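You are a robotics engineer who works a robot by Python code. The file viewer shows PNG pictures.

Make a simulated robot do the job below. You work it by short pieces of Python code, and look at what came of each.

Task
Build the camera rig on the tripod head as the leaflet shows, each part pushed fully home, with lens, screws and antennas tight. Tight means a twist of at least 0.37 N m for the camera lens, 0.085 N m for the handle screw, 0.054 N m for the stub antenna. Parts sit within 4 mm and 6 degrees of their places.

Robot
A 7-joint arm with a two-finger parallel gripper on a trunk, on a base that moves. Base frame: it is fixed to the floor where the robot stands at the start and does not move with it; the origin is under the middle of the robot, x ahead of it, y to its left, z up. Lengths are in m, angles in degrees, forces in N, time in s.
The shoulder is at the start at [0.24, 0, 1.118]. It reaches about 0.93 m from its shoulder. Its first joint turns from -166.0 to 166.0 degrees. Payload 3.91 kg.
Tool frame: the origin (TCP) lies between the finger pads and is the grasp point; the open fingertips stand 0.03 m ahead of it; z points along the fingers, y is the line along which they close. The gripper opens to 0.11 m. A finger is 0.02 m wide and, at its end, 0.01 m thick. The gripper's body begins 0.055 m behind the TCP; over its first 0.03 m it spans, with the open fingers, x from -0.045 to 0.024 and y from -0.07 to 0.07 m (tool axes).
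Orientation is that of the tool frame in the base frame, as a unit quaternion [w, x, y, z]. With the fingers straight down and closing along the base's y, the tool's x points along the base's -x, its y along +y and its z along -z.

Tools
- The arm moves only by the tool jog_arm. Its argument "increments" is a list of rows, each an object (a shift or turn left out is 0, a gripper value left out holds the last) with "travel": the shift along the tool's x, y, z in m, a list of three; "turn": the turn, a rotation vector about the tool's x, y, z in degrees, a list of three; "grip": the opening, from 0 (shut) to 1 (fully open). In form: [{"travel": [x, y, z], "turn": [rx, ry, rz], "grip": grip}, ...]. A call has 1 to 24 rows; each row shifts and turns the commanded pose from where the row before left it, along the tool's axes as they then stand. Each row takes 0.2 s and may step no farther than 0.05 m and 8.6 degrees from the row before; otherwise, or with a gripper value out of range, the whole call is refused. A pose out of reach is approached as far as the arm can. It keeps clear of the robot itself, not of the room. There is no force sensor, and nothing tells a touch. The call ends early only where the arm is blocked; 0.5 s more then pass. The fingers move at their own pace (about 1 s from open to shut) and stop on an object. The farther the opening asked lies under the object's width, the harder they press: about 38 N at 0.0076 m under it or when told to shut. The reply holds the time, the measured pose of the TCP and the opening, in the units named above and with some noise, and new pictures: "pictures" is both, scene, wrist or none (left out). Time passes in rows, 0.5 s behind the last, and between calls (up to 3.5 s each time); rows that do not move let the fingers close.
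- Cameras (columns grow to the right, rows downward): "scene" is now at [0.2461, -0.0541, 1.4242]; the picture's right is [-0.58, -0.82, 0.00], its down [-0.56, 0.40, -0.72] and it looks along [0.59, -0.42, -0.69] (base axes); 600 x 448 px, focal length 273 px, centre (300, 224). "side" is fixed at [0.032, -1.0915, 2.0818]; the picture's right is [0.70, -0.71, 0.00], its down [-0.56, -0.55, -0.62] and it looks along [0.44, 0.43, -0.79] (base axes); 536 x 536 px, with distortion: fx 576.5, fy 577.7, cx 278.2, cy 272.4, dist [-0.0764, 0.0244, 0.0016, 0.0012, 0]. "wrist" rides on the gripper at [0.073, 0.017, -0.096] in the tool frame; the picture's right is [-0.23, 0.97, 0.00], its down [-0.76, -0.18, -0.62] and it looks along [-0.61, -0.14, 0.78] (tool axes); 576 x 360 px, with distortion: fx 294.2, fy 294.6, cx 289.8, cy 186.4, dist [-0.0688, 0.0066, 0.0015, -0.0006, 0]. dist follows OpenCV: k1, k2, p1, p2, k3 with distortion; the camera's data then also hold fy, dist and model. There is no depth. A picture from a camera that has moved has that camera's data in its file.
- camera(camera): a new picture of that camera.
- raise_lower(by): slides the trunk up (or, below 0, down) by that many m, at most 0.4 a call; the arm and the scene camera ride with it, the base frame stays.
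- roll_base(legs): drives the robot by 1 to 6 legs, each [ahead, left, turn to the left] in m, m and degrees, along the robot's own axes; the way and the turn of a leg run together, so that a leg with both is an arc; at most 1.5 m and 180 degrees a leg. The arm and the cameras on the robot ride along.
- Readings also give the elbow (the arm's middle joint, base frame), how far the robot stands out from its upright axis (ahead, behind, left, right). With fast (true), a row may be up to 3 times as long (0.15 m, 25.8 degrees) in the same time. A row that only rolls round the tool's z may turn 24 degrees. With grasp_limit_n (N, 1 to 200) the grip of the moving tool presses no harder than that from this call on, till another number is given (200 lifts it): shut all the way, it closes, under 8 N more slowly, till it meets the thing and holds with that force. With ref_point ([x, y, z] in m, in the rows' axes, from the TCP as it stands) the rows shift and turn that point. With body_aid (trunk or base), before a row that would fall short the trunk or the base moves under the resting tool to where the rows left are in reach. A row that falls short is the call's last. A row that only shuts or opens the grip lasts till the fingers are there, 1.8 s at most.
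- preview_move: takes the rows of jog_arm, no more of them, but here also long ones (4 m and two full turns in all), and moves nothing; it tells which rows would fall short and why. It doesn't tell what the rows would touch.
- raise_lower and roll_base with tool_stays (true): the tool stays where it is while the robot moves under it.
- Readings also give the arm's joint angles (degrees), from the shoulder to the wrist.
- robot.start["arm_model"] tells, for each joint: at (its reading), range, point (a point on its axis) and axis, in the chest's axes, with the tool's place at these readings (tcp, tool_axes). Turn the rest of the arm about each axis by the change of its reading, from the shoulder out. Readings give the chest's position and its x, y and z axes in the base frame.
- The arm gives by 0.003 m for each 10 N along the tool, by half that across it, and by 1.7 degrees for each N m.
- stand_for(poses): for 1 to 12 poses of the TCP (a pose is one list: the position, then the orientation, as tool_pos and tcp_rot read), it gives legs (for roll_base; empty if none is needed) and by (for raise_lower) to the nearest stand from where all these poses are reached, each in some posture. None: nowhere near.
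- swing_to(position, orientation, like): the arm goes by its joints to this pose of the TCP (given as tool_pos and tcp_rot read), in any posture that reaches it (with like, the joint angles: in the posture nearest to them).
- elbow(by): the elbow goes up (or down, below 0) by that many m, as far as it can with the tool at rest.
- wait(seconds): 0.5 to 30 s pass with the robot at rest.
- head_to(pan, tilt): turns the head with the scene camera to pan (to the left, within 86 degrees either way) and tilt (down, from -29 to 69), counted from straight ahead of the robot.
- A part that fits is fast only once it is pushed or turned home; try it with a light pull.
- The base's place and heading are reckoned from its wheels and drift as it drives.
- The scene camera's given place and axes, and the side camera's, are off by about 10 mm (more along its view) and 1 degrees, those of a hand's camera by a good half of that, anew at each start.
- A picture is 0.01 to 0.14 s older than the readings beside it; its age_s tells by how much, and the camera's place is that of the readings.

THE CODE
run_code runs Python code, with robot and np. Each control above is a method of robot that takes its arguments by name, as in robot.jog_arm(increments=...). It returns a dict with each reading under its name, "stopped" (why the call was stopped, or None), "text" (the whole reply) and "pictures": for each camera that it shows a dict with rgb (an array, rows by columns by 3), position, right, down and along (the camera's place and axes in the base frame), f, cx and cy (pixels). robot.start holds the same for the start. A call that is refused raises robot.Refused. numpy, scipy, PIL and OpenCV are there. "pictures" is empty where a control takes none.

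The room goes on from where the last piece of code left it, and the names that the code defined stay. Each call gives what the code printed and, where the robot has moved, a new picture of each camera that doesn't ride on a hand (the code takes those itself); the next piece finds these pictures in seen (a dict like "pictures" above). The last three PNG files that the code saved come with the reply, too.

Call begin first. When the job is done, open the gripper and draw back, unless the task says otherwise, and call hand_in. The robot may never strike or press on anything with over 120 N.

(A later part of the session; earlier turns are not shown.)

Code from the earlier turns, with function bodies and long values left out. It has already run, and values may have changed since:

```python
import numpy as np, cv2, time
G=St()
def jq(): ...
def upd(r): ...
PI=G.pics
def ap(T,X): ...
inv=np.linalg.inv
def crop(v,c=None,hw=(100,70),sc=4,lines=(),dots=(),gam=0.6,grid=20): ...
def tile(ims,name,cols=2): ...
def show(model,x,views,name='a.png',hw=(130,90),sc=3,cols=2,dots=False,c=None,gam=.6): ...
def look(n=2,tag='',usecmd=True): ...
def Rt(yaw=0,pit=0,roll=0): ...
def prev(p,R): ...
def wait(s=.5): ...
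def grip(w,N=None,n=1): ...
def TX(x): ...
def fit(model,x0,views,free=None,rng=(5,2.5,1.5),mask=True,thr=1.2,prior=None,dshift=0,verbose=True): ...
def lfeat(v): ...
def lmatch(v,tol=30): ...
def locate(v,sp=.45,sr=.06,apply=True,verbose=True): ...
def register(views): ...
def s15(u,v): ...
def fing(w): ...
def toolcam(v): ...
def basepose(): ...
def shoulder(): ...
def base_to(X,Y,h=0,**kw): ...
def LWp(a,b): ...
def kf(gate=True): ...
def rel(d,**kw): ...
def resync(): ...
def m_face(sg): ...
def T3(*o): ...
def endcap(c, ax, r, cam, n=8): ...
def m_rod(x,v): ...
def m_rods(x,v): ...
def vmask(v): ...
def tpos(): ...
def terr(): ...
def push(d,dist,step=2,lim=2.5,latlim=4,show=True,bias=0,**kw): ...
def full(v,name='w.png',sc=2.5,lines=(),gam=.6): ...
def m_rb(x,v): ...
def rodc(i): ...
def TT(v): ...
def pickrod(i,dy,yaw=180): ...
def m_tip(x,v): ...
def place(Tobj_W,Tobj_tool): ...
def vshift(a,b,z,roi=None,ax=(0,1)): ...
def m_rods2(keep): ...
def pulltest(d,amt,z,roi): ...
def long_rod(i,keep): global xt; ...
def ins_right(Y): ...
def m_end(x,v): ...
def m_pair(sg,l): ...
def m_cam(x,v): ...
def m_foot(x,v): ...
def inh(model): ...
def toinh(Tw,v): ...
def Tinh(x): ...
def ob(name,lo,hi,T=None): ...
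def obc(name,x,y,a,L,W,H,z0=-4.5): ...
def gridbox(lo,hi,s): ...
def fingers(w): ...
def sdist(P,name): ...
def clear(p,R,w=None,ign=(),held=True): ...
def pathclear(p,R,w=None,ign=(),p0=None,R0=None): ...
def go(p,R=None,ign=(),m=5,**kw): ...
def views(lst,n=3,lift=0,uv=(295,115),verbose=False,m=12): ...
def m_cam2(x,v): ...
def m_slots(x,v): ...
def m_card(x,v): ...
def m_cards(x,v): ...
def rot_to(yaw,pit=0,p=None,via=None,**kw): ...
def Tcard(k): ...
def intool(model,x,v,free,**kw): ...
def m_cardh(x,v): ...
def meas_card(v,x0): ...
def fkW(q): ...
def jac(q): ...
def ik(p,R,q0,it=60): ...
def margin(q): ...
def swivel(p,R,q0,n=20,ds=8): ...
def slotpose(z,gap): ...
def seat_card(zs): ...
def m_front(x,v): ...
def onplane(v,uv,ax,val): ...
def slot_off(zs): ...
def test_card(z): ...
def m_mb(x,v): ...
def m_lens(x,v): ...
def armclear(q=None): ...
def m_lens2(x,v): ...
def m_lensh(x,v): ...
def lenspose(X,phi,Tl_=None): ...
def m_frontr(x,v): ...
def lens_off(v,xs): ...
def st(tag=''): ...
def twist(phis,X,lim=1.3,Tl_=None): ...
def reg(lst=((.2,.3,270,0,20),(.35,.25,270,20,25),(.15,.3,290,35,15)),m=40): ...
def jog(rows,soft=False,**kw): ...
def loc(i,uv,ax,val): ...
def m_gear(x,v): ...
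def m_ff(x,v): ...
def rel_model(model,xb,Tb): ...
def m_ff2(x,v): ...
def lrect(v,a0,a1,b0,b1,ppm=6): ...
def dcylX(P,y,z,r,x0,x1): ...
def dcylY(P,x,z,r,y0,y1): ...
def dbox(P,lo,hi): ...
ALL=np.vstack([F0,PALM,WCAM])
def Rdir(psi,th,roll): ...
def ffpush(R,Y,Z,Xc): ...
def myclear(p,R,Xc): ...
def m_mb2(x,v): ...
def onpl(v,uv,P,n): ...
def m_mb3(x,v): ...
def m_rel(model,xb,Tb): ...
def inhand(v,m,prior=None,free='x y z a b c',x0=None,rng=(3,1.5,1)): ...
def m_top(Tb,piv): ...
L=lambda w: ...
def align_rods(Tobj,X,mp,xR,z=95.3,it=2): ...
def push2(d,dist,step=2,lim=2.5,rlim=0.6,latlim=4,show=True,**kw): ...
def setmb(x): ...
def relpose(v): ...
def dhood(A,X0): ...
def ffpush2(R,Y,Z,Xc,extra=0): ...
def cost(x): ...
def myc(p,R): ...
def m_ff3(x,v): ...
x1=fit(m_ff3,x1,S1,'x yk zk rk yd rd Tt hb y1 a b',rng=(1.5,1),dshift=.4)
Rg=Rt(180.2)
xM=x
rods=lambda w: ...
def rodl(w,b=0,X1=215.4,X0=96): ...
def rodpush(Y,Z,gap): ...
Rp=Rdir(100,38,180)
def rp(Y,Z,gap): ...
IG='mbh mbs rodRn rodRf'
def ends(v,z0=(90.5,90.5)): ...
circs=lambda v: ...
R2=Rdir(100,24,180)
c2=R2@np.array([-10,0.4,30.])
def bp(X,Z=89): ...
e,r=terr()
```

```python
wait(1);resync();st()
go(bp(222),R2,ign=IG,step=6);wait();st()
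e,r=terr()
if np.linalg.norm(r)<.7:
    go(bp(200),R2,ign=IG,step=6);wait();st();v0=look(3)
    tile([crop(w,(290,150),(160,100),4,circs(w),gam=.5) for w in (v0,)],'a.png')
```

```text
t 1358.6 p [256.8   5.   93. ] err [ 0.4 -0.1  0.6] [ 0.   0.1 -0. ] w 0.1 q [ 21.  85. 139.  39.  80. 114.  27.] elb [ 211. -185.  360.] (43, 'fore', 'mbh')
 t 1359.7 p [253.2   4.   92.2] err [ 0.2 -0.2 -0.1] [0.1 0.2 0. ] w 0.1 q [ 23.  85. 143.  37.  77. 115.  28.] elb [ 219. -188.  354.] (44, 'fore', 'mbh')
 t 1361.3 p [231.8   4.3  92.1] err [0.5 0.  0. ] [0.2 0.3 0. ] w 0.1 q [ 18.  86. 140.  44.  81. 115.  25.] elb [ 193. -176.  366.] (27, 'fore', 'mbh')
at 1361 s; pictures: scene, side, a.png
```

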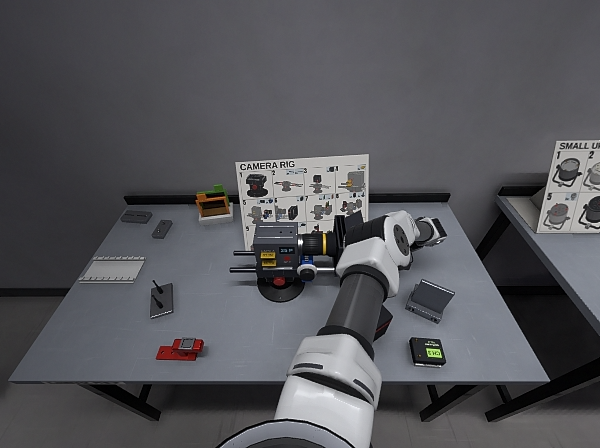

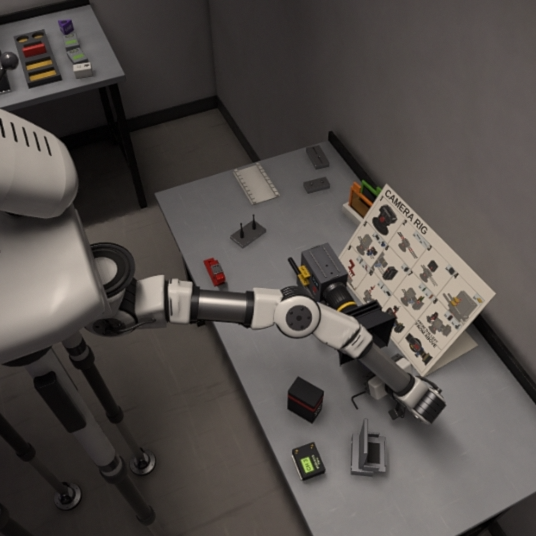

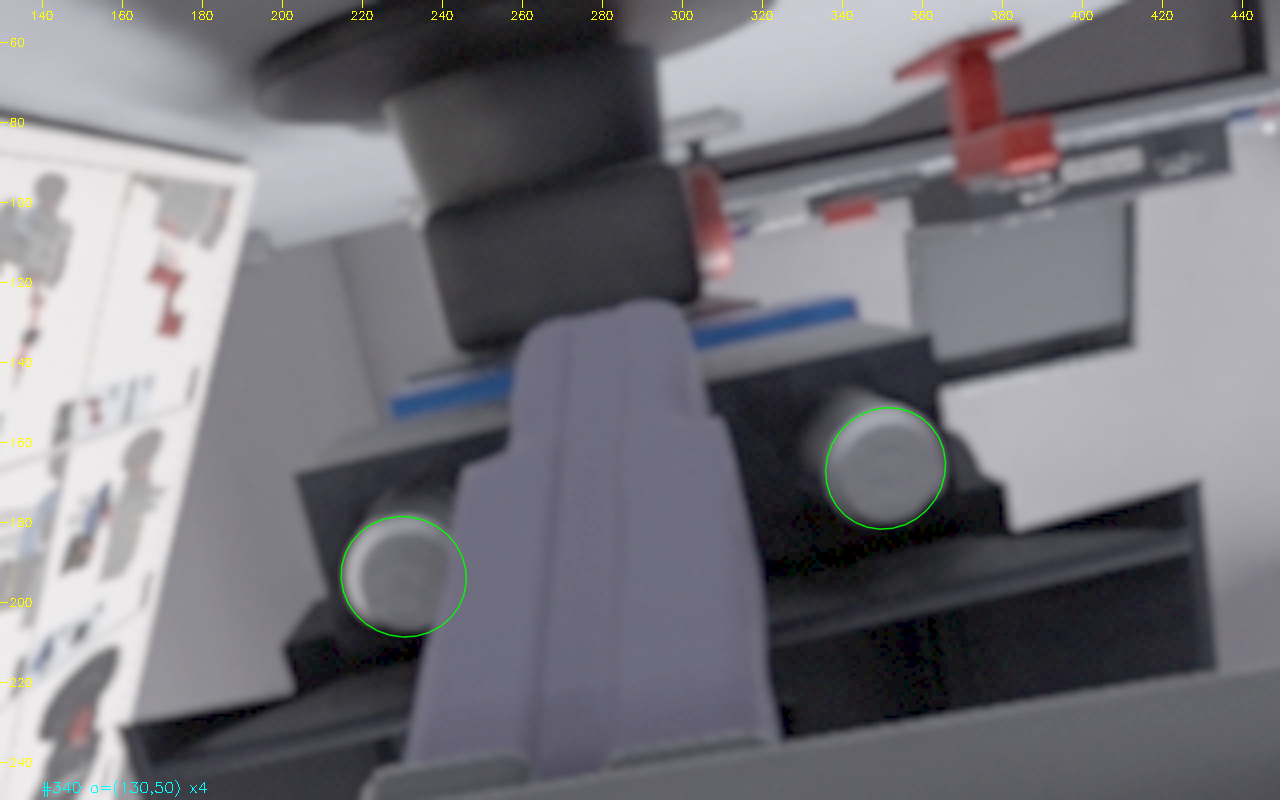

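```python
ok=push2([-1,0,0],22,step=1,lim=7,rlim=1.3,ign=IG)
v1=look(2,usecmd=False)
go(bp(200),R2,ign=IG,step=3,free=False);wait();v2=look(3);st();print(ends(v2,(95,95)))
tile([crop(w,(290,170),(160,80),4,circs(w),gam=.5) for w in (v0,v1,v2)],'a.png',1)
```

```text
s 1.0 at [229.    5.9  92.3] lag -0.9 lat [0.  1.5 0.2] drot [-0.5 -0.5  0.2] w 0.1
s 2.0 at [227.6   5.2  91.8] lag -1.3 lat [ 0.   0.8 -0.3] drot [-0.6 -0.6  0. ] w 0.1
s 3.0 at [227.5   5.   91.9] lag -0.5 lat [ 0.   0.7 -0.2] drot [-0.5 -0.6  0.1] w 0.1
s 4.0 at [227.5   5.   91.9] lag 0.6 lat [ 0.   0.7 -0.2] drot [-0.5 -0.6  0.1] w 0.1
s 5.0 at [225.4   4.7  91.6] lag -0.5 lat [ 0.   0.4 -0.5] drot [-0.5 -0.5  0. ] w 0.1
s 6.0 at [225.8   4.8  91.8] lag 0.9 lat [ 0.   0.4 -0.3] drot [-0.5 -0.6  0.1] w 0.1
s 7.0 at [225.8   4.7  91.8] lag 1.9 lat [ 0.   0.3 -0.3] drot [-0.6 -0.6  0. ] w 0.1
s 8.0 at [225.8   4.9  91.3] lag 2.8 lat [ 0.   0.5 -0.8] drot [-0.5 -0.7 -0.1] w 0.1
s 9.0 at [225.7   4.9  91.3] lag 3.8 lat [ 0.   0.5 -0.8] drot [-0.5 -0.7 -0.1] w 0.1
s 10.0 at [225.7   4.8  91.3] lag 4.7 lat [ 0.   0.5 -0.8] drot [-0.5 -0.7 -0.1] w 0.1
s 11.0 at [225.2   5.5  91.8] lag 5.2 lat [ 0.   1.1 -0.3] drot [-0.5 -0.8 -0.2] w 0.1
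s 12.0 at [223.9   6.   92.6] lag 5.0 lat [0.  1.7 0.6] drot [-0.5 -0.8 -0. ] w 0.1
s 13.0 at [223.9   6.   92.6] lag 6.0 lat [0.  1.6 0.6] drot [-0.5 -0.7  0. ] w 0.1
s 14.0 at [223.8   6.1  92.6] lag 6.9 lat [0.  1.7 0.5] drot [-0.6 -0.7  0.1] w 0.1
s 15.0 at [223.3   5.7  92.4] lag 7.4 lat [0.  1.4 0.3] drot [-0.6 -0.6  0.1] w 0.1
 t 1369.1 p [230.3   5.8  93.4] err [-0.6  1.5  1.3] [-0.2 -0.1  0.2] w 0.1 q [ 18.  86. 140.  44.  80. 115.  26.] elb [ 193. -177.  367.] (28, 'fore', 'mbh')
[(-29.6, 94.2), (29.9, 92.3)]
at 1369 s; pictures: scene, side, a.png
```

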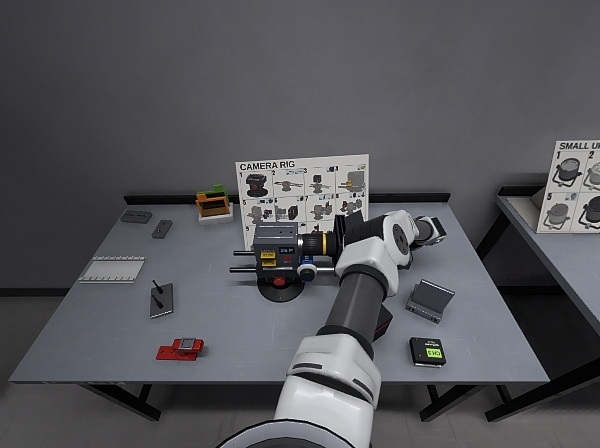

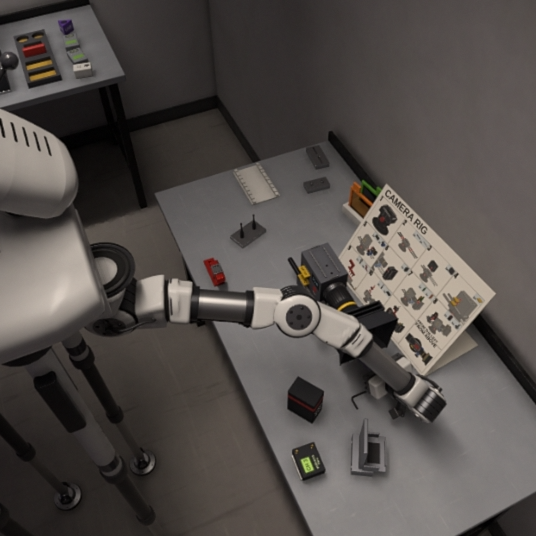

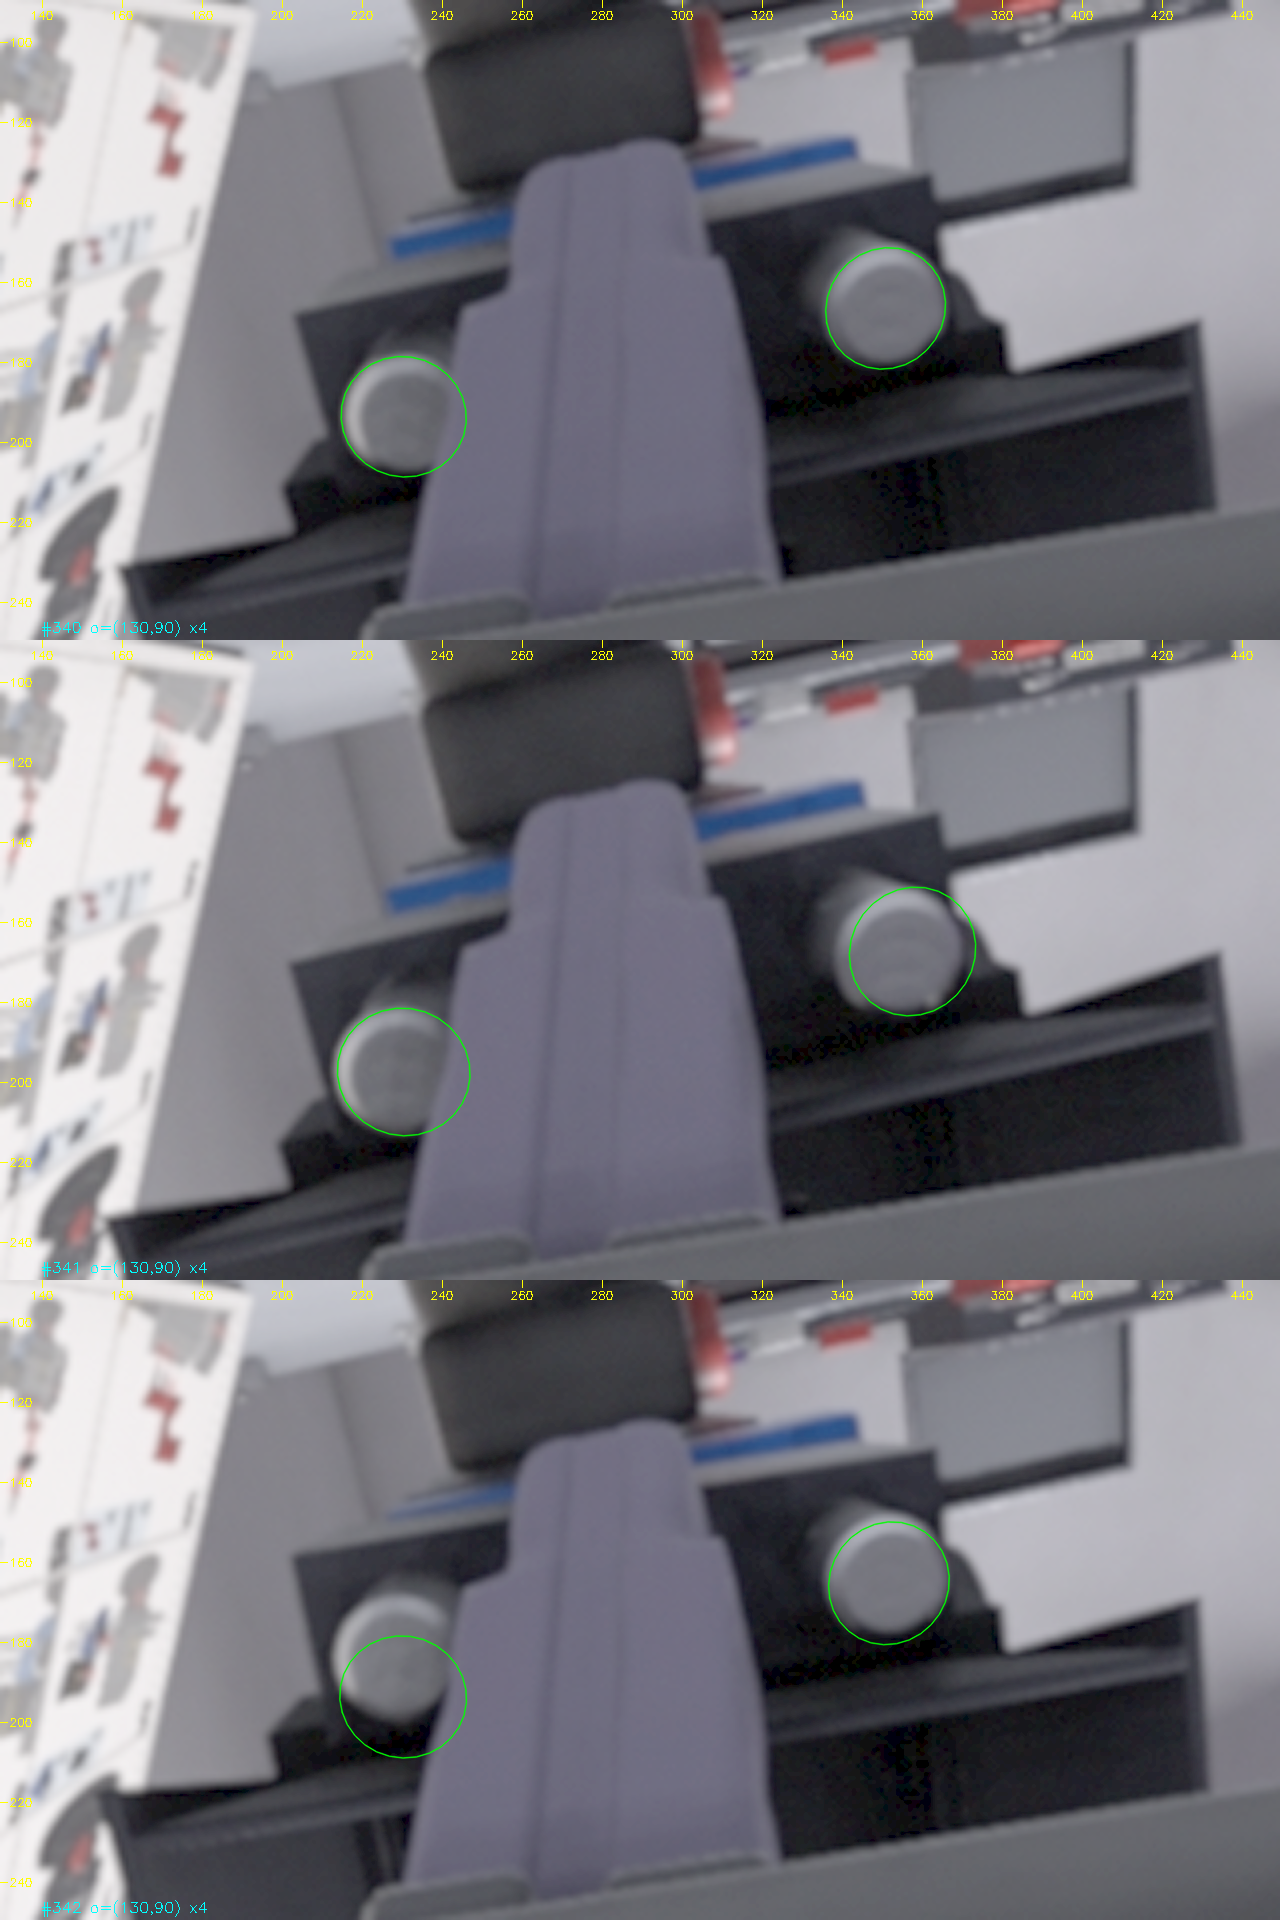

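```python
go(bp(245),R2,ign=IG,step=8);go(rp(0,100,35),Rp,ign=IG,step=10);st()
def seat_rod(Y,z0=93):
    go(rp(Y,z0,7),Rp,ign=IG,step=10);wait()
    push2([-1,0,0],20,step=2,lim=3.8,rlim=1.2,ign=IG)
    push2([-.5,0,.85],97.5-z0,step=1.2,lim=8,rlim=1.2,latlim=6,ign=IG);wait(.5)
    go(rp(Y,97.3,7),Rp,ign=IG,step=4,free=False)
def check_ends():
    o=[]
    for Y in (-14,16):
        go(rp(Y,93,32),Rp,ign=IG,step=12);wait();o.append(look(3))
    e=ends(o[1],(94,94))[0],ends(o[0],(94,94))[1];print('near',e[0],'far',e[1])
    tile([crop(w,(290,165),(120,60),4,circs(w),gam=.5) for w in o],'a.png');return e
seat_rod(30);check_ends()
```

```text
Traceback (most recent call last):
  File "code174", line 1, in <module>
    go(bp(245),R2,ign=IG,step=8);go(rp(0,100,35),Rp,ign=IG,step=10);st()
    ~~^^^^^^^^^^^^^^^^^^^^^^^^^^
  File "code51", line 54, in go
    if c[0]<m: raise Stop('too near %s going to %s'%(c,p.round(1)))
               ^^^^^^^^^^^^^^^^^^^^^^^^^^^^^^^^^^^^^^^^^^^^^^^^^^^^
Stop: too near (np.float64(4.5), 'wcam', 'bplate', 1.0) going to [275.9   4.4  92.1]
at 1369 s; pictures: none, as the robot has not moved
```

```python
go(bp(228),R2,ign=IG,step=8);go(rp(5,98,28),Rp,ign=IG,step=8,astep=4);st()
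def seat_rod(Y,z0=93):
    go(rp(Y,z0,7),Rp,ign=IG,step=10);wait()
    push2([-1,0,0],20,step=2,lim=3.8,rlim=1.2,ign=IG)
    push2([-.5,0,.85],97.5-z0,step=1.2,lim=8,rlim=1.2,latlim=6,ign=IG);wait(.5)
    go(rp(Y,97.3,7),Rp,ign=IG,step=4,free=False)
def check_ends():
    o=[]
    for Y in (-14,16):
        go(rp(Y,93,32),Rp,ign=IG,step=12);wait();o.append(look(3))
    e=ends(o[1],(94,94))[0],ends(o[0],(94,94))[1];print('near',e[0],'far',e[1])
    tile([crop(w,(290,165),(120,60),4,circs(w),gam=.5) for w in o],'a.png');return e
seat_rod(30);check_ends()
```

```text
t 1371.6 p [272.5   9.2 108.6] err [-0.1 -1.   0. ] [-0.2  0.1  0. ] w 0.1 q [ 17.  93. 136.  49.  75. 108.  23.] elb [ 186. -169.  400.] (61, 'fore', 'mbh')
s 2.0 at [248.9  36.7 103.8] lag -0.8 lat [0.  1.1 0.2] drot [-0.  -0.1 -0.1] w 0.1
s 4.0 at [247.3  35.8 103.8] lag -0.4 lat [0.  0.2 0.2] drot [-0.  -0.1  0.1] w 0.1
s 6.0 at [246.8  35.7 103.9] lag 1.1 lat [0.  0.1 0.3] drot [-0.  -0.1  0. ] w 0.1
s 8.0 at [245.6  36.2 104.5] lag 1.9 lat [0.  0.7 0.9] drot [ 0.1 -0.3  0. ] w 0.1
s 10.0 at [245.3  36.2 104.5] lag 3.7 lat [0.  0.6 0.9] drot [ 0.1 -0.3 -0.1] w 0.1
s 12.0 at [245.   35.6 104.9] lag 5.3 lat [0.  0.  1.3] drot [ 0.1 -0.4 -0.2] w 0.1
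s 1.2 at [244.5  35.8 105.3] lag 2.1 lat [4.3 0.2 2.6] drot [ 0. -0. -0.] w 0.1
s 2.4 at [245.2  35.9 105.8] lag 3.3 lat [5.1 0.3 3. ] drot [ 0.1 -0.2 -0.2] w 0.1
s 3.6 at [245.1  35.6 105.4] lag 4.8 lat [ 4.8 -0.   2.9] drot [ 0.1 -0.4 -0.3] w 0.1
s 4.5 at [245.1  35.6 105.5] lag 5.6 lat [4.9 0.  2.9] drot [ 0.  -0.5 -0.3] w 0.1
near (-29.3, 95.5) far (29.7, 95.6)
at 1382 s; pictures: scene, side, a.png
```

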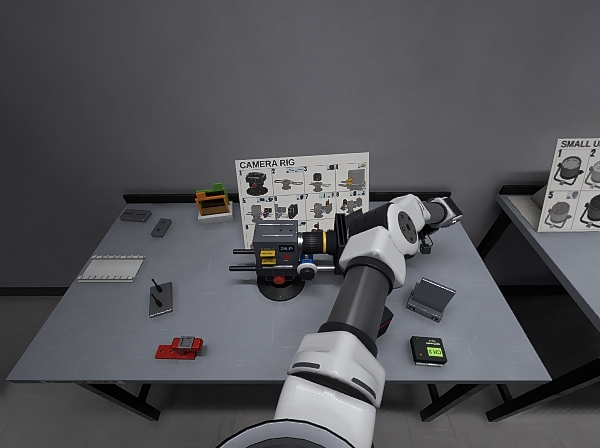

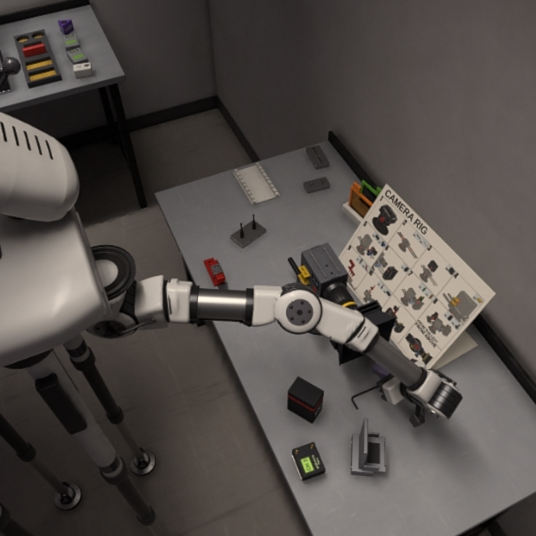

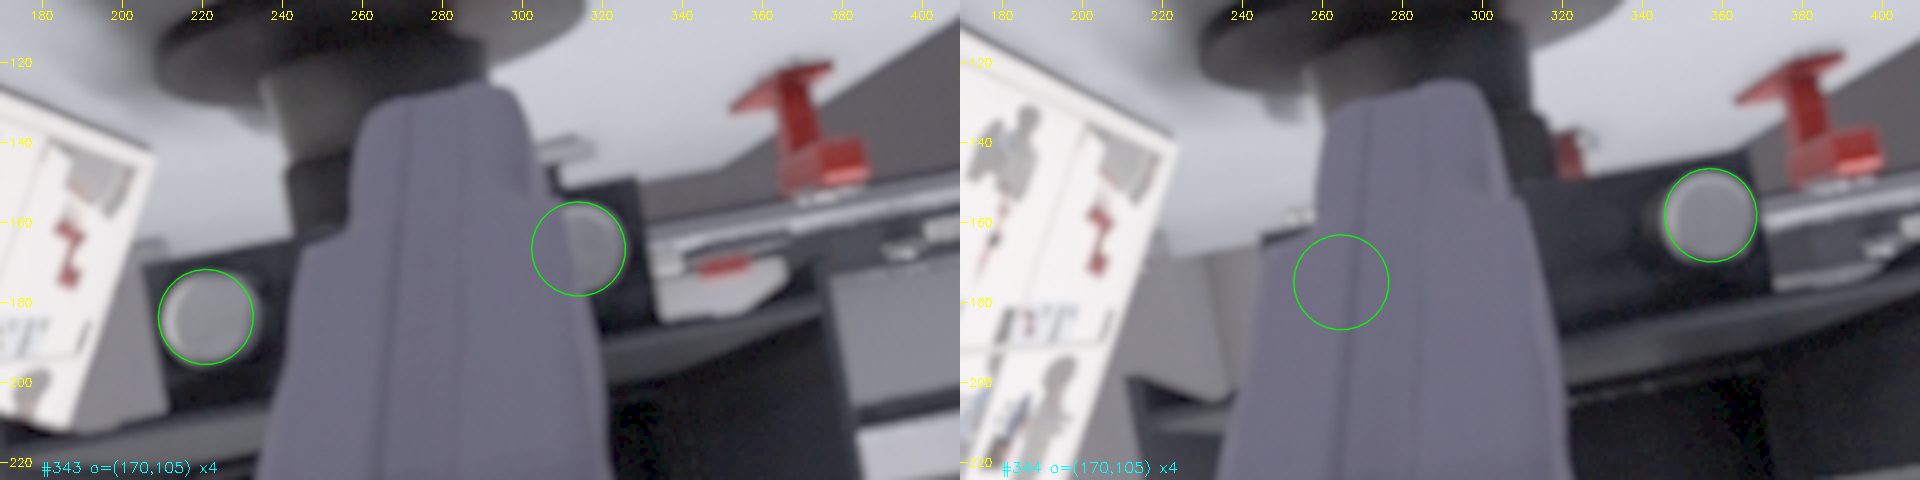

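```python
go(rp(0,120,50),ign=IG,step=15);go([320,0,260],Rt(95,20));grip(90,N=200);go([240,0,320],Rt(90,0))
vs=views([(90,0,220,[165,0,220]),(180,0,220,[160,0,215]),(180,-25,220,[156,-20,200]),(60,0,220,[165,0,220])],n=3)
xM=fit(m_mb2,dict(xM,x=152.3,y=.3,z=94.8,b=0.3,a=0,c=0),vs,'x y z a b',rng=(4,2,1.2),dshift=.3);setmb(xM)
fit(m_mb2,xM,vs,'x y z a b c',rng=(2,1.2),dshift=.3)
show(m_mb2,xM,vs,hw=(150,100),sc=3,gam=.45)
```

```text
fit n [119, 97, 79, 102] med 0.15 x=153.50(0.26) y=0.82(0.35) z=94.60(0.28) a=-0.84(0.05) b=0.18(0.07)
 shifts [[-0.4, -0.2, -0.6], [-0.1, 0.3, 0.1], [0.3, -0.7, -0.0], [0.1, 0.6, 0.2]]
fit n [119, 97, 79, 103] med 0.15 x=153.50(0.27) y=0.75(0.42) z=94.58(0.28) a=-0.84(0.05) b=0.18(0.07) c=-0.04(0.12)
 shifts [[-0.4, -0.2, -0.6], [-0.1, 0.3, 0.1], [0.3, -0.7, -0.1], [0.1, 0.6, 0.2]]
at 1400 s; pictures: scene, side, a.png
```

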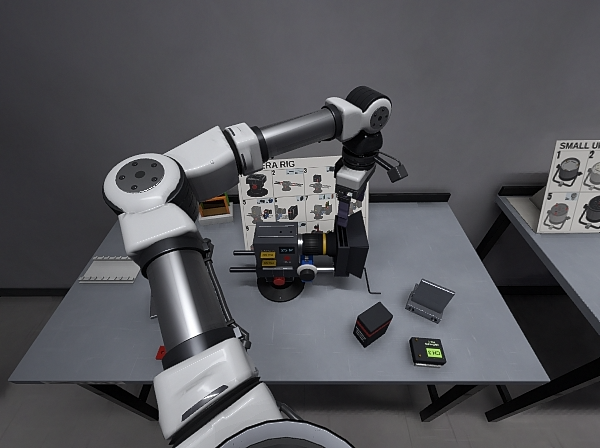

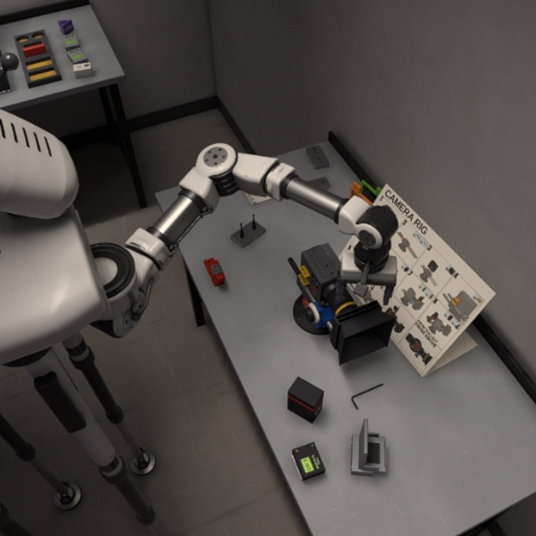

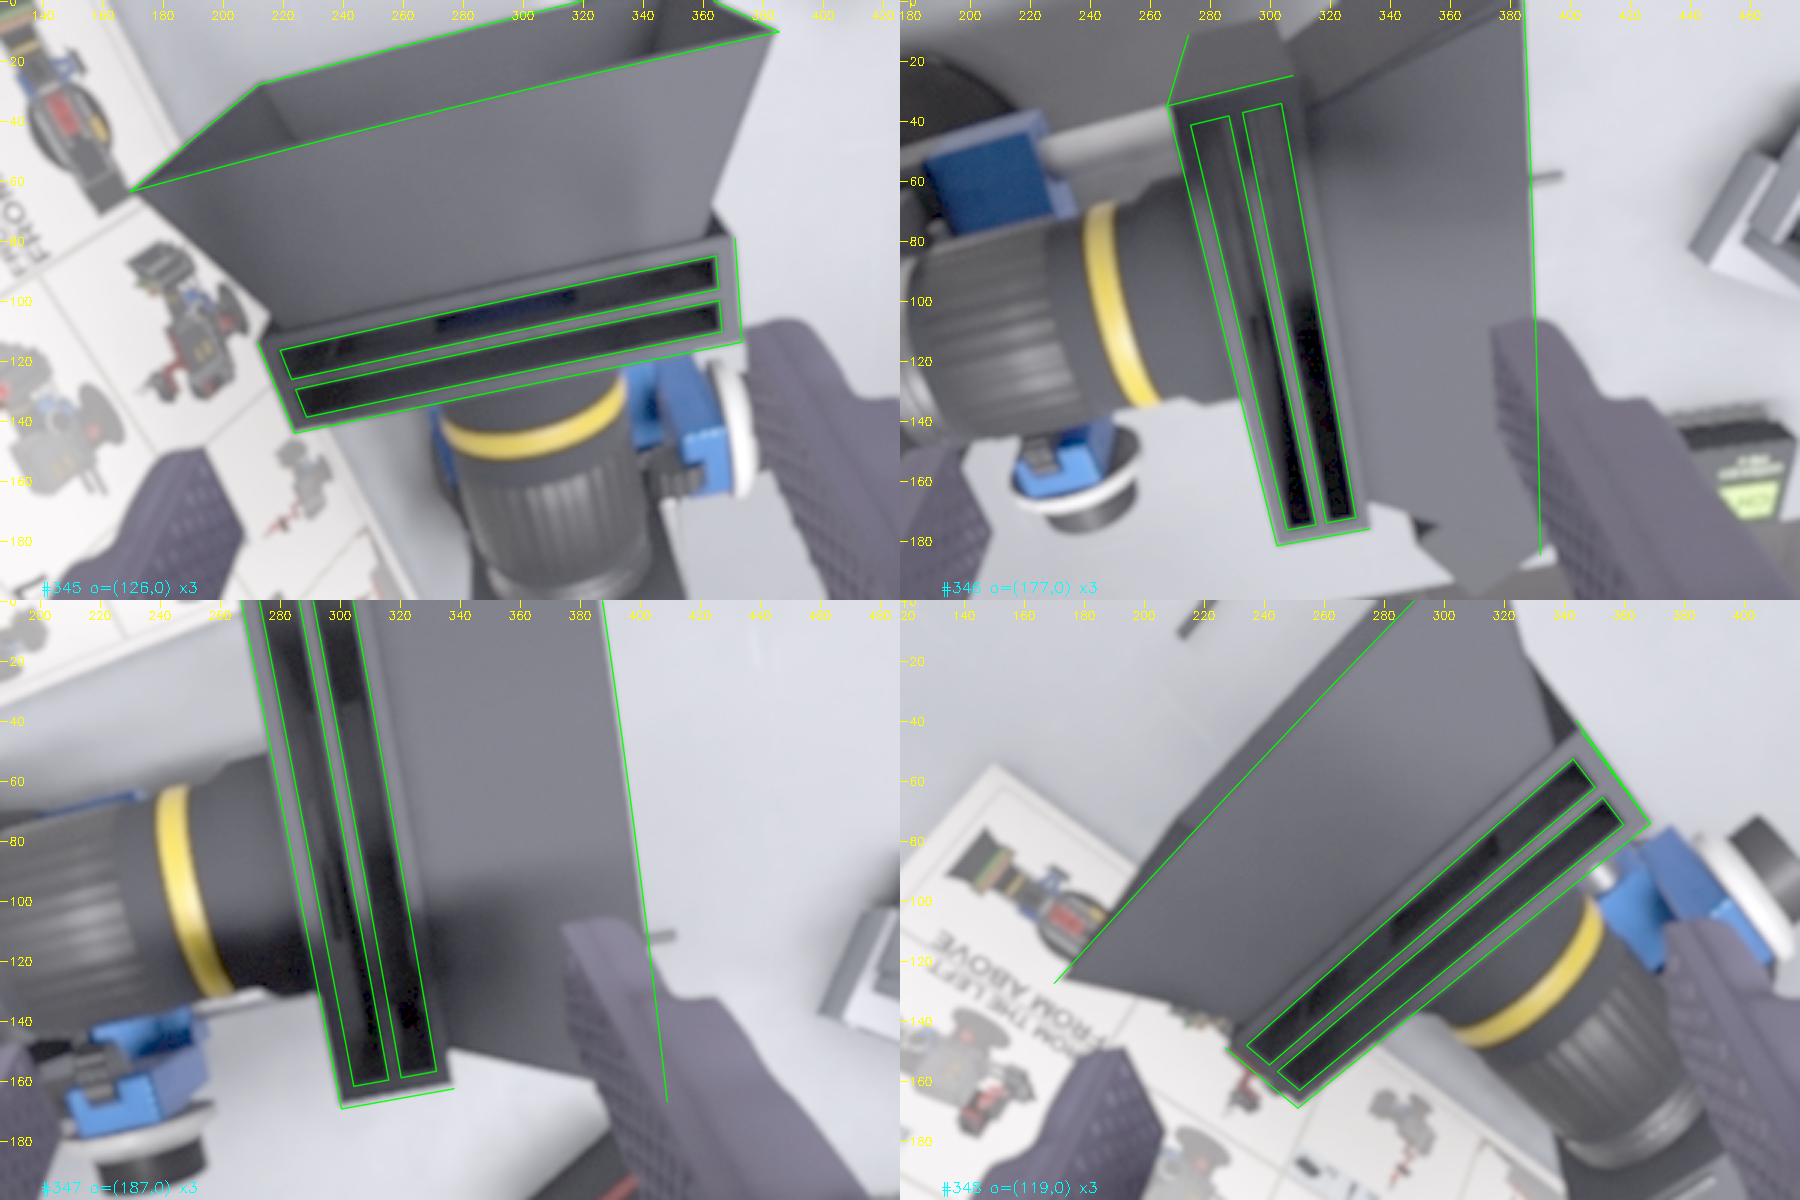

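```python
def mb_grasp(x,zl=141.5):
    global Rg
    Rg=Rt(180+x['a']*.3);pg=ap(TX(x),np.array([34.3,0,zl]))-Rt(180)[:,1]*.4
    go(pg+[0,0,70],Rg);grip(84,N=200);go(pg,m=2,step=12);wait()
    va=look(2);xa=fit(m_mb2,x,[va],'x y a',rng=(3,1.5,1));t=(inv(TT(va))@TX(xa))[:3,3];print(t)
    G.ign=('mbs','mbh')
    d=t[1]+34.3-0.4
    if abs(d)>.6: go(G.p+Rg[:,1]*d,step=3,m=1)
    grip(0,N=5,n=3);wait(.5);grip(0,N=20,n=2);st()
go([190,0,320],Rt(130));go([190,0,320],Rt(180))
mb_grasp(xM)
ok=push2([-1,0,0],8,step=1,lim=3,rlim=1.0,m=1)
e,r=terr();rel([max(0,e[0]),0,0],free=False,m=1);wait();st()
grip(100,N=200,n=3);wait();v0=look(3)
x0=fit(m_mb2,dict(xM,a=0,x=153),[v0],'x y a',rng=(3,1.5,1));t=(inv(TT(v0))@TX(x0))[:3,3];print(t)
full(v0)
```

```text
fit n [84] med 0.17 x=153.57(0.04) y=1.55(0.09) a=-0.75(0.08)
[  1.4319 -35.0624 140.1688]
 t 1413.3 p [186.    1.  234.8] err [-0.6  0.7 -1.2] [-0.1 -0.   0.3] w 68.9 q [-34. 104.  98.  98.  77.  80. -62.] elb [-109. -199.  495.] (147, 'fore', 'mbh')
s 1.0 at [186.    0.2 234.9] lag 0.3 lat [ 0.  -0.1 -1.1] drot [ 0.  -0.1  0. ] w 68.8
s 2.0 at [186.    0.4 235.6] lag 1.3 lat [ 0.   0.1 -0.4] drot [ 0.  -0.2  0.1] w 68.8
s 3.0 at [186.9   0.1 235.4] lag 3.2 lat [ 0.  -0.2 -0.6] drot [-0.1 -0.4  0.1] w 68.8
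 t 1415.3 p [187.9   0.8 235. ] err [ 1.   0.5 -1. ] [-0.2 -0.3  0.2] w 68.8 q [-35. 104.  98.  98.  77.  80. -61.] elb [-111. -200.  495.] (147, 'fore', 'mbh')
fit n [85] med 0.15 x=154.34(0.04) y=1.41(0.09) a=-0.58(0.09)
[  1.3687 -31.7368 141.0085]
at 1417 s; pictures: scene, side, w.png
```

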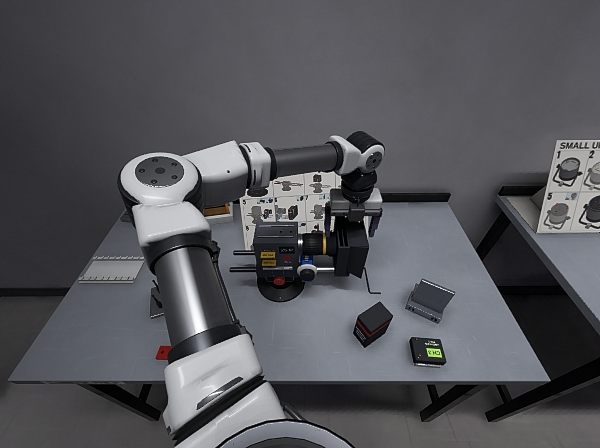

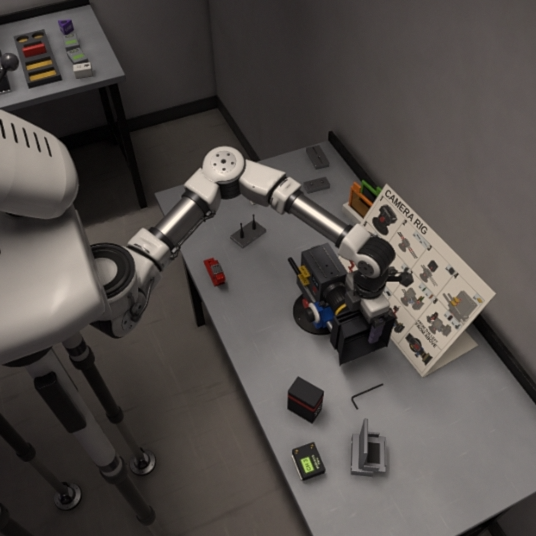

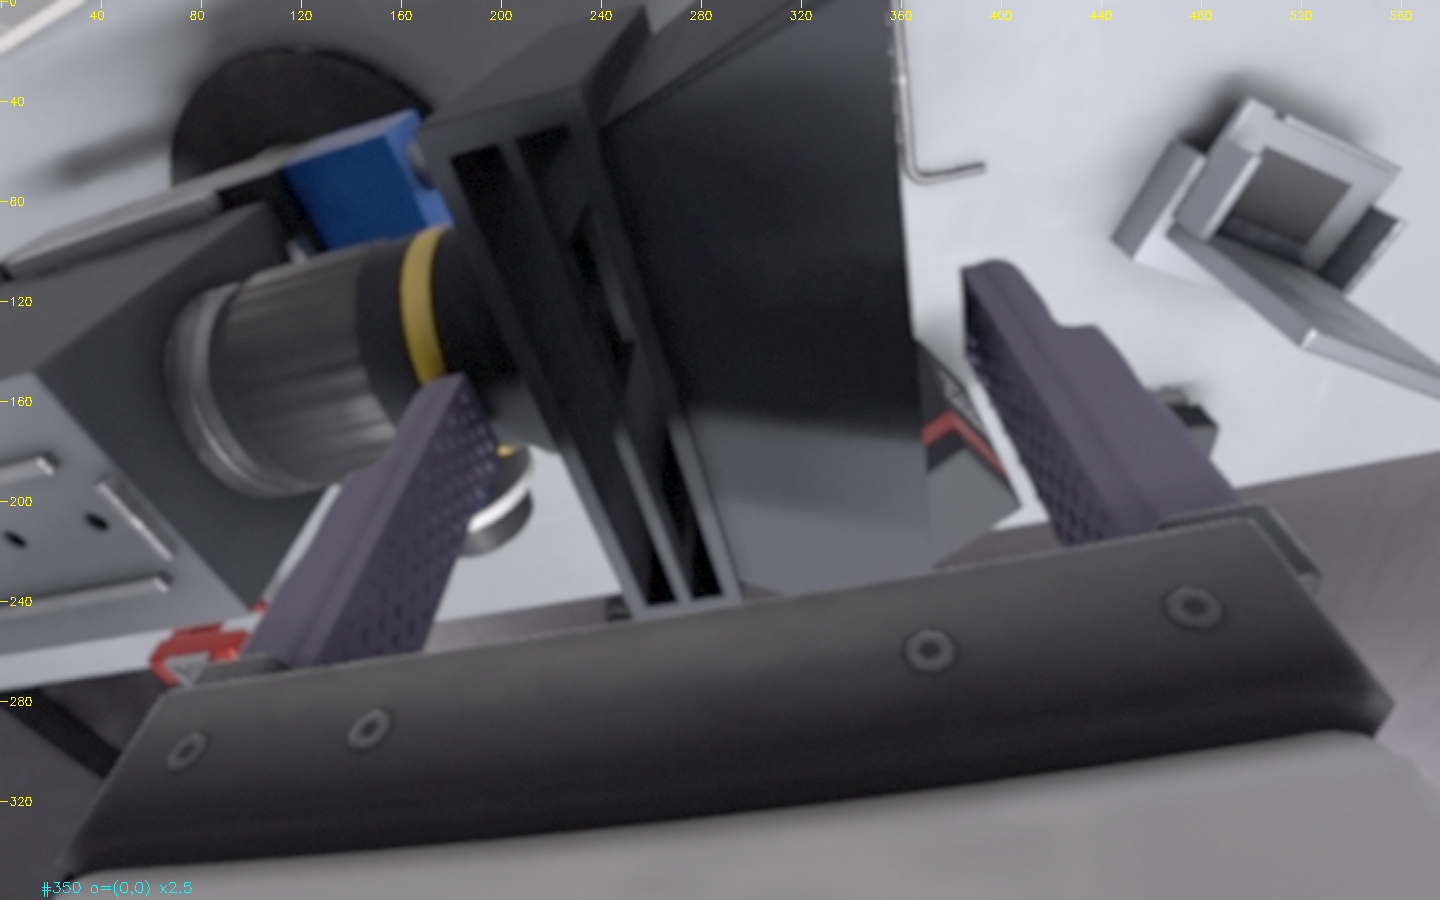

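```python
G.ign=();rel([0,0,30],m=1,step=8);rel([0,0,60],m=1)
go([260,0,320],Rt(130));go([320,0,260],Rt(98,20));grip(0,N=30)
def mb_push(lim=1.9):
    go(rp(5,135,45),Rp,ign=IG,step=20);go(rp(5,98,28),Rp,ign=IG,step=12)
    go(bp(222),R2,ign=IG,step=6,astep=3);wait();resync();go(bp(201),R2,ign=IG,step=6);wait();st()
    e0=terr()[0]
    ok=push2([-1,0,0],14,step=1,lim=lim,rlim=1.3,ign=IG)
    go(bp(201),R2,ign=IG,step=3,free=False);go(bp(228),R2,ign=IG,step=8);go(rp(5,98,28),Rp,ign=IG,step=8,astep=4)
mb_push();check_ends()
```

```text
t 1432.9 p [232.1   3.8  92. ] err [ 0.  -0.2  0.1] [ 0.  -0.1  0.1] w 0.2 q [ 18.  86. 140.  44.  80. 114.  26.] elb [ 194. -176.  367.] (27, 'fore', 'mbh')
s 1.0 at [230.8   4.4  92.2] lag -0.1 lat [0.  0.1 0.1] drot [ 0.1  0.5 -0. ] w 0.2
s 2.0 at [230.1   4.1  92.5] lag 0.2 lat [ 0.  -0.2  0.5] drot [-0.   0.5  0. ] w 0.2
s 3.0 at [228.4   4.2  93. ] lag -0.5 lat [ 0.  -0.2  0.9] drot [0.  0.6 0.1] w 0.2
s 4.0 at [227.9   5.   92.5] lag 0.0 lat [0.  0.6 0.5] drot [0.1 0.6 0. ] w 0.2
s 5.0 at [227.4   5.   92.5] lag 0.4 lat [0.  0.7 0.4] drot [0.1 0.6 0. ] w 0.2
s 6.0 at [226.6   5.   92.6] lag 0.7 lat [0.  0.7 0.6] drot [ 0.   0.5 -0. ] w 0.2
s 7.0 at [226.1   4.8  93.1] lag 1.2 lat [0.  0.5 1. ] drot [0.1 0.6 0. ] w 0.2
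s 8.0 at [225.8   4.8  93. ] lag 1.9 lat [0.  0.5 1. ] drot [0.1 0.6 0. ] w 0.2
s 9.0 at [225.6   5.3  92.7] lag 2.6 lat [0.  0.9 0.6] drot [ 0.   0.5 -0. ] w 0.2
near (-28.2, 94.2) far (30.1, 95.5)
at 1443 s; pictures: scene, side, a.png
```

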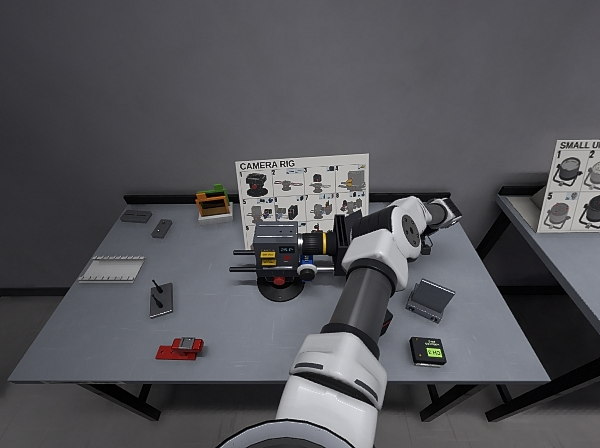

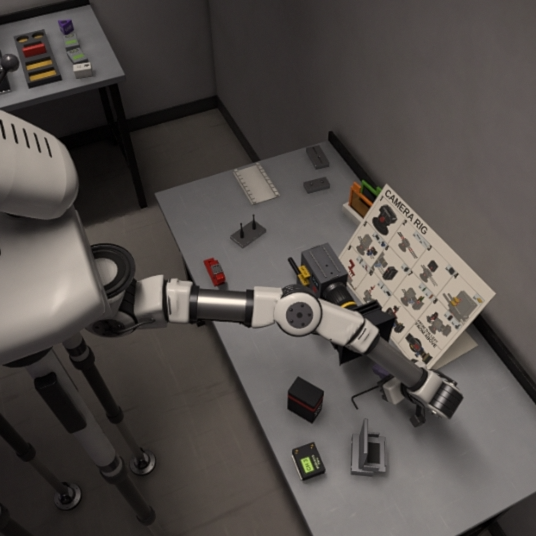

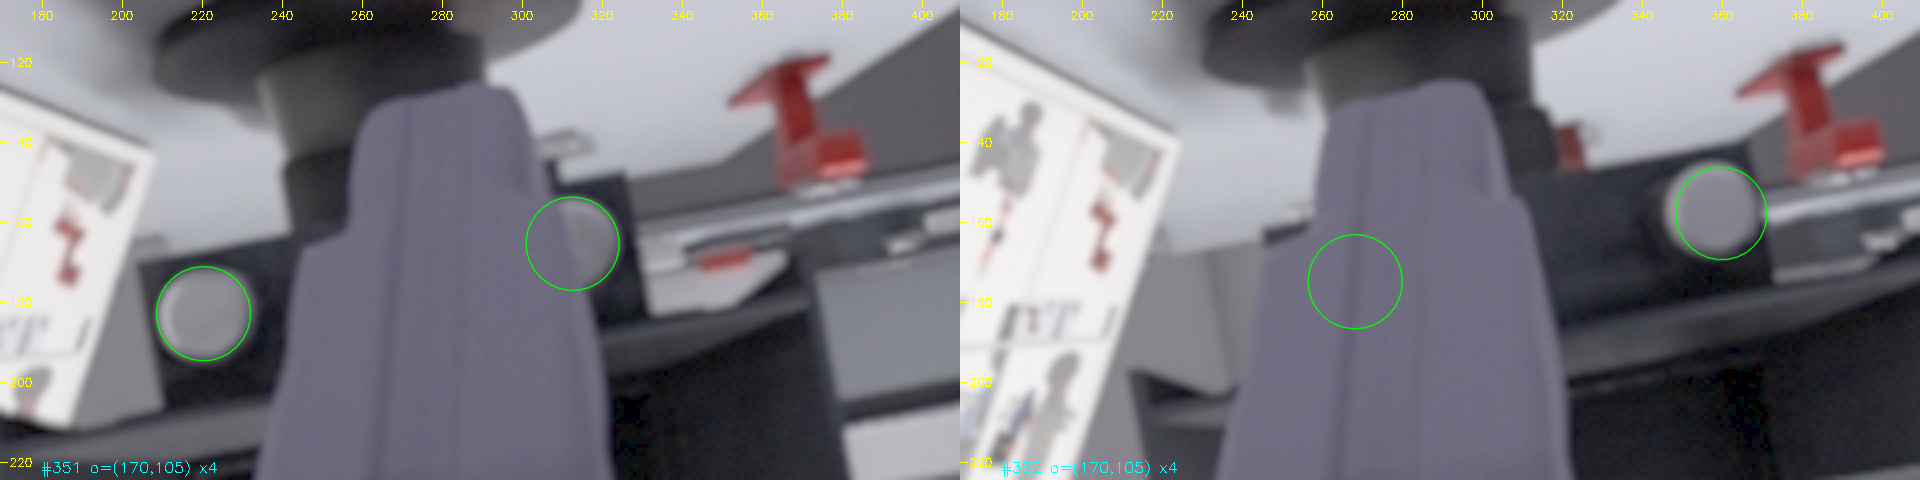

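```python
go(rp(0,120,50),ign=IG,step=15);go([320,0,260],Rt(95,20));grip(90,N=200);go([240,0,320],Rt(90,0))
vs=views([(90,0,220,[165,0,220]),(180,-25,220,[156,-20,200]),(60,0,220,[165,0,220])],n=3)
xM=fit(m_mb2,dict(xM,x=152.8,a=0),vs,'x y z a b',rng=(3,2,1.2),dshift=.3);setmb(xM)
go([110,-130,290],Rt(20,10));grip(70)
vf=views([(0,20,190,[65,-45,100]),(0,50,190,[62,-45,95])],n=3,verbose=True)
fit(m_ff3,x1,vf,'x a b',rng=(4,2,1),dshift=.4)
tile([crop(w,[62,-45,110],(75,70),6,gam=.6) for w in (PI[266],PI[267],vf[0],vf[1])],'a.png')
```

```text
fit n [119, 80, 105] med 0.16 x=152.64(0.24) y=1.15(0.29) z=94.30(0.25) a=-0.35(0.06) b=0.29(0.07)
 shifts [[0.0, -0.0, 0.0], [-0.1, -0.4, -0.1], [0.1, 0.7, 0.0]]
d=246 t 1463.6 p [  66.6 -114.   207.3] err [ 0.3 -1.   0.5] [-0.1 -0.1 -0. ] w 70.2 q [-68.  95.  95. 138. 109.  76. 106.] elb [-258. -339.  447.] (174, 'fore', 'body')
0 50 [  65.1705 -134.1426  147.166 ] would fall short: row 1 (row 1: joint 4 at its end (1 is at the shoulder); short by 0.029 m and 14.0 degrees; the last pose is in reach with the trunk
fit n [51] med 0.35 x=78.39(0.76) a=-0.10(0.57) b=0.80(0.38)
 shifts [[-0.0, 0.8, 0.0]]
Traceback (most recent call last):
  File "code179", line 7, in <module>
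    tile([crop(w,[62,-45,110],(75,70),6,gam=.6) for w in (PI[266],PI[267],vf[0],vf[1])],'a.png')
                                                                                ~~^^^
IndexError: list index out of range
at 1464 s; pictures: scene, side
```

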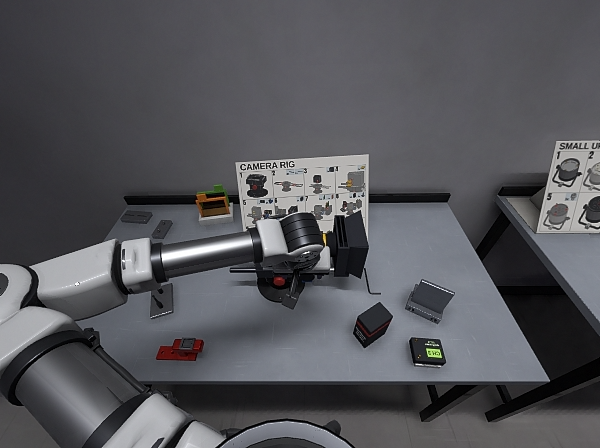

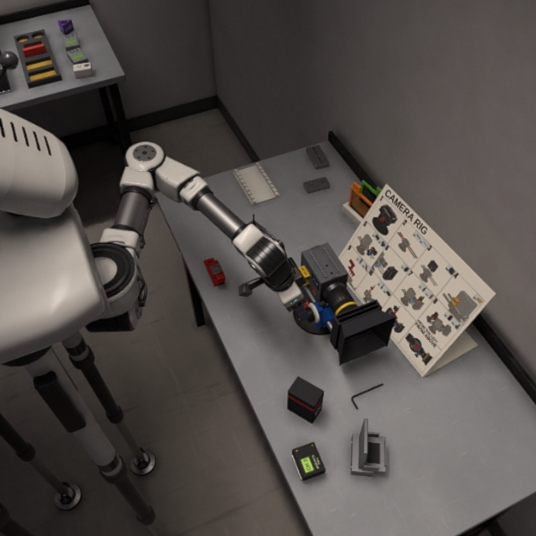

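```python
tile([crop(w,[62,-45,110],(75,70),6,gam=.6) for w in (PI[266],vf[0])],'a.png')
go([120,-110,320],Rt(20,5));go([150,-70,400],Rt(20,0));grip(100)
r=upd(robot.raise_lower(by=-0.045));wait(1);resync()
base_to(-200,-652);st()
D=reg(((.2,.3,270,0,20),(.45,.2,280,20,15),(.15,.3,290,35,15)));st()
```

```text
base [-199.  -650.3    0.2] shoulder [-197. -413.  373.]
 t 1472.9 p [-108.8   25.8  357.9] err [ 0.  -0.1  0.5] [ 0.  -0.1  0.1] w 100.1 q [-46. 107.  74. 107.  68.  99.  94.] elb [-416. -150.  490.] (281, 'upper', 'handle')
drift [-0.12  0.34] 0.143 [438, 292, 305]
[[ 0.66 -0.27 -0.33  0.03 -0.04 -0.02]
 [-0.27  0.61  0.84  0.05  0.04  0.05]
 [-0.15 -0.13 -0.04  0.12  0.   -0.05]]
base [-197.5 -650.4    0.3]
 t 1478.5 p [-30.3 144.  326.7] err [0.1 0.4 0.6] [ 0.  -0.1 -0.1] w 100.1 q [-24. 109.  87.  87.  86.  96.  83.] elb [-306.  -89.  490.] (226, 'fore', 'wall')
at 1479 s; pictures: scene, side, a.png
```

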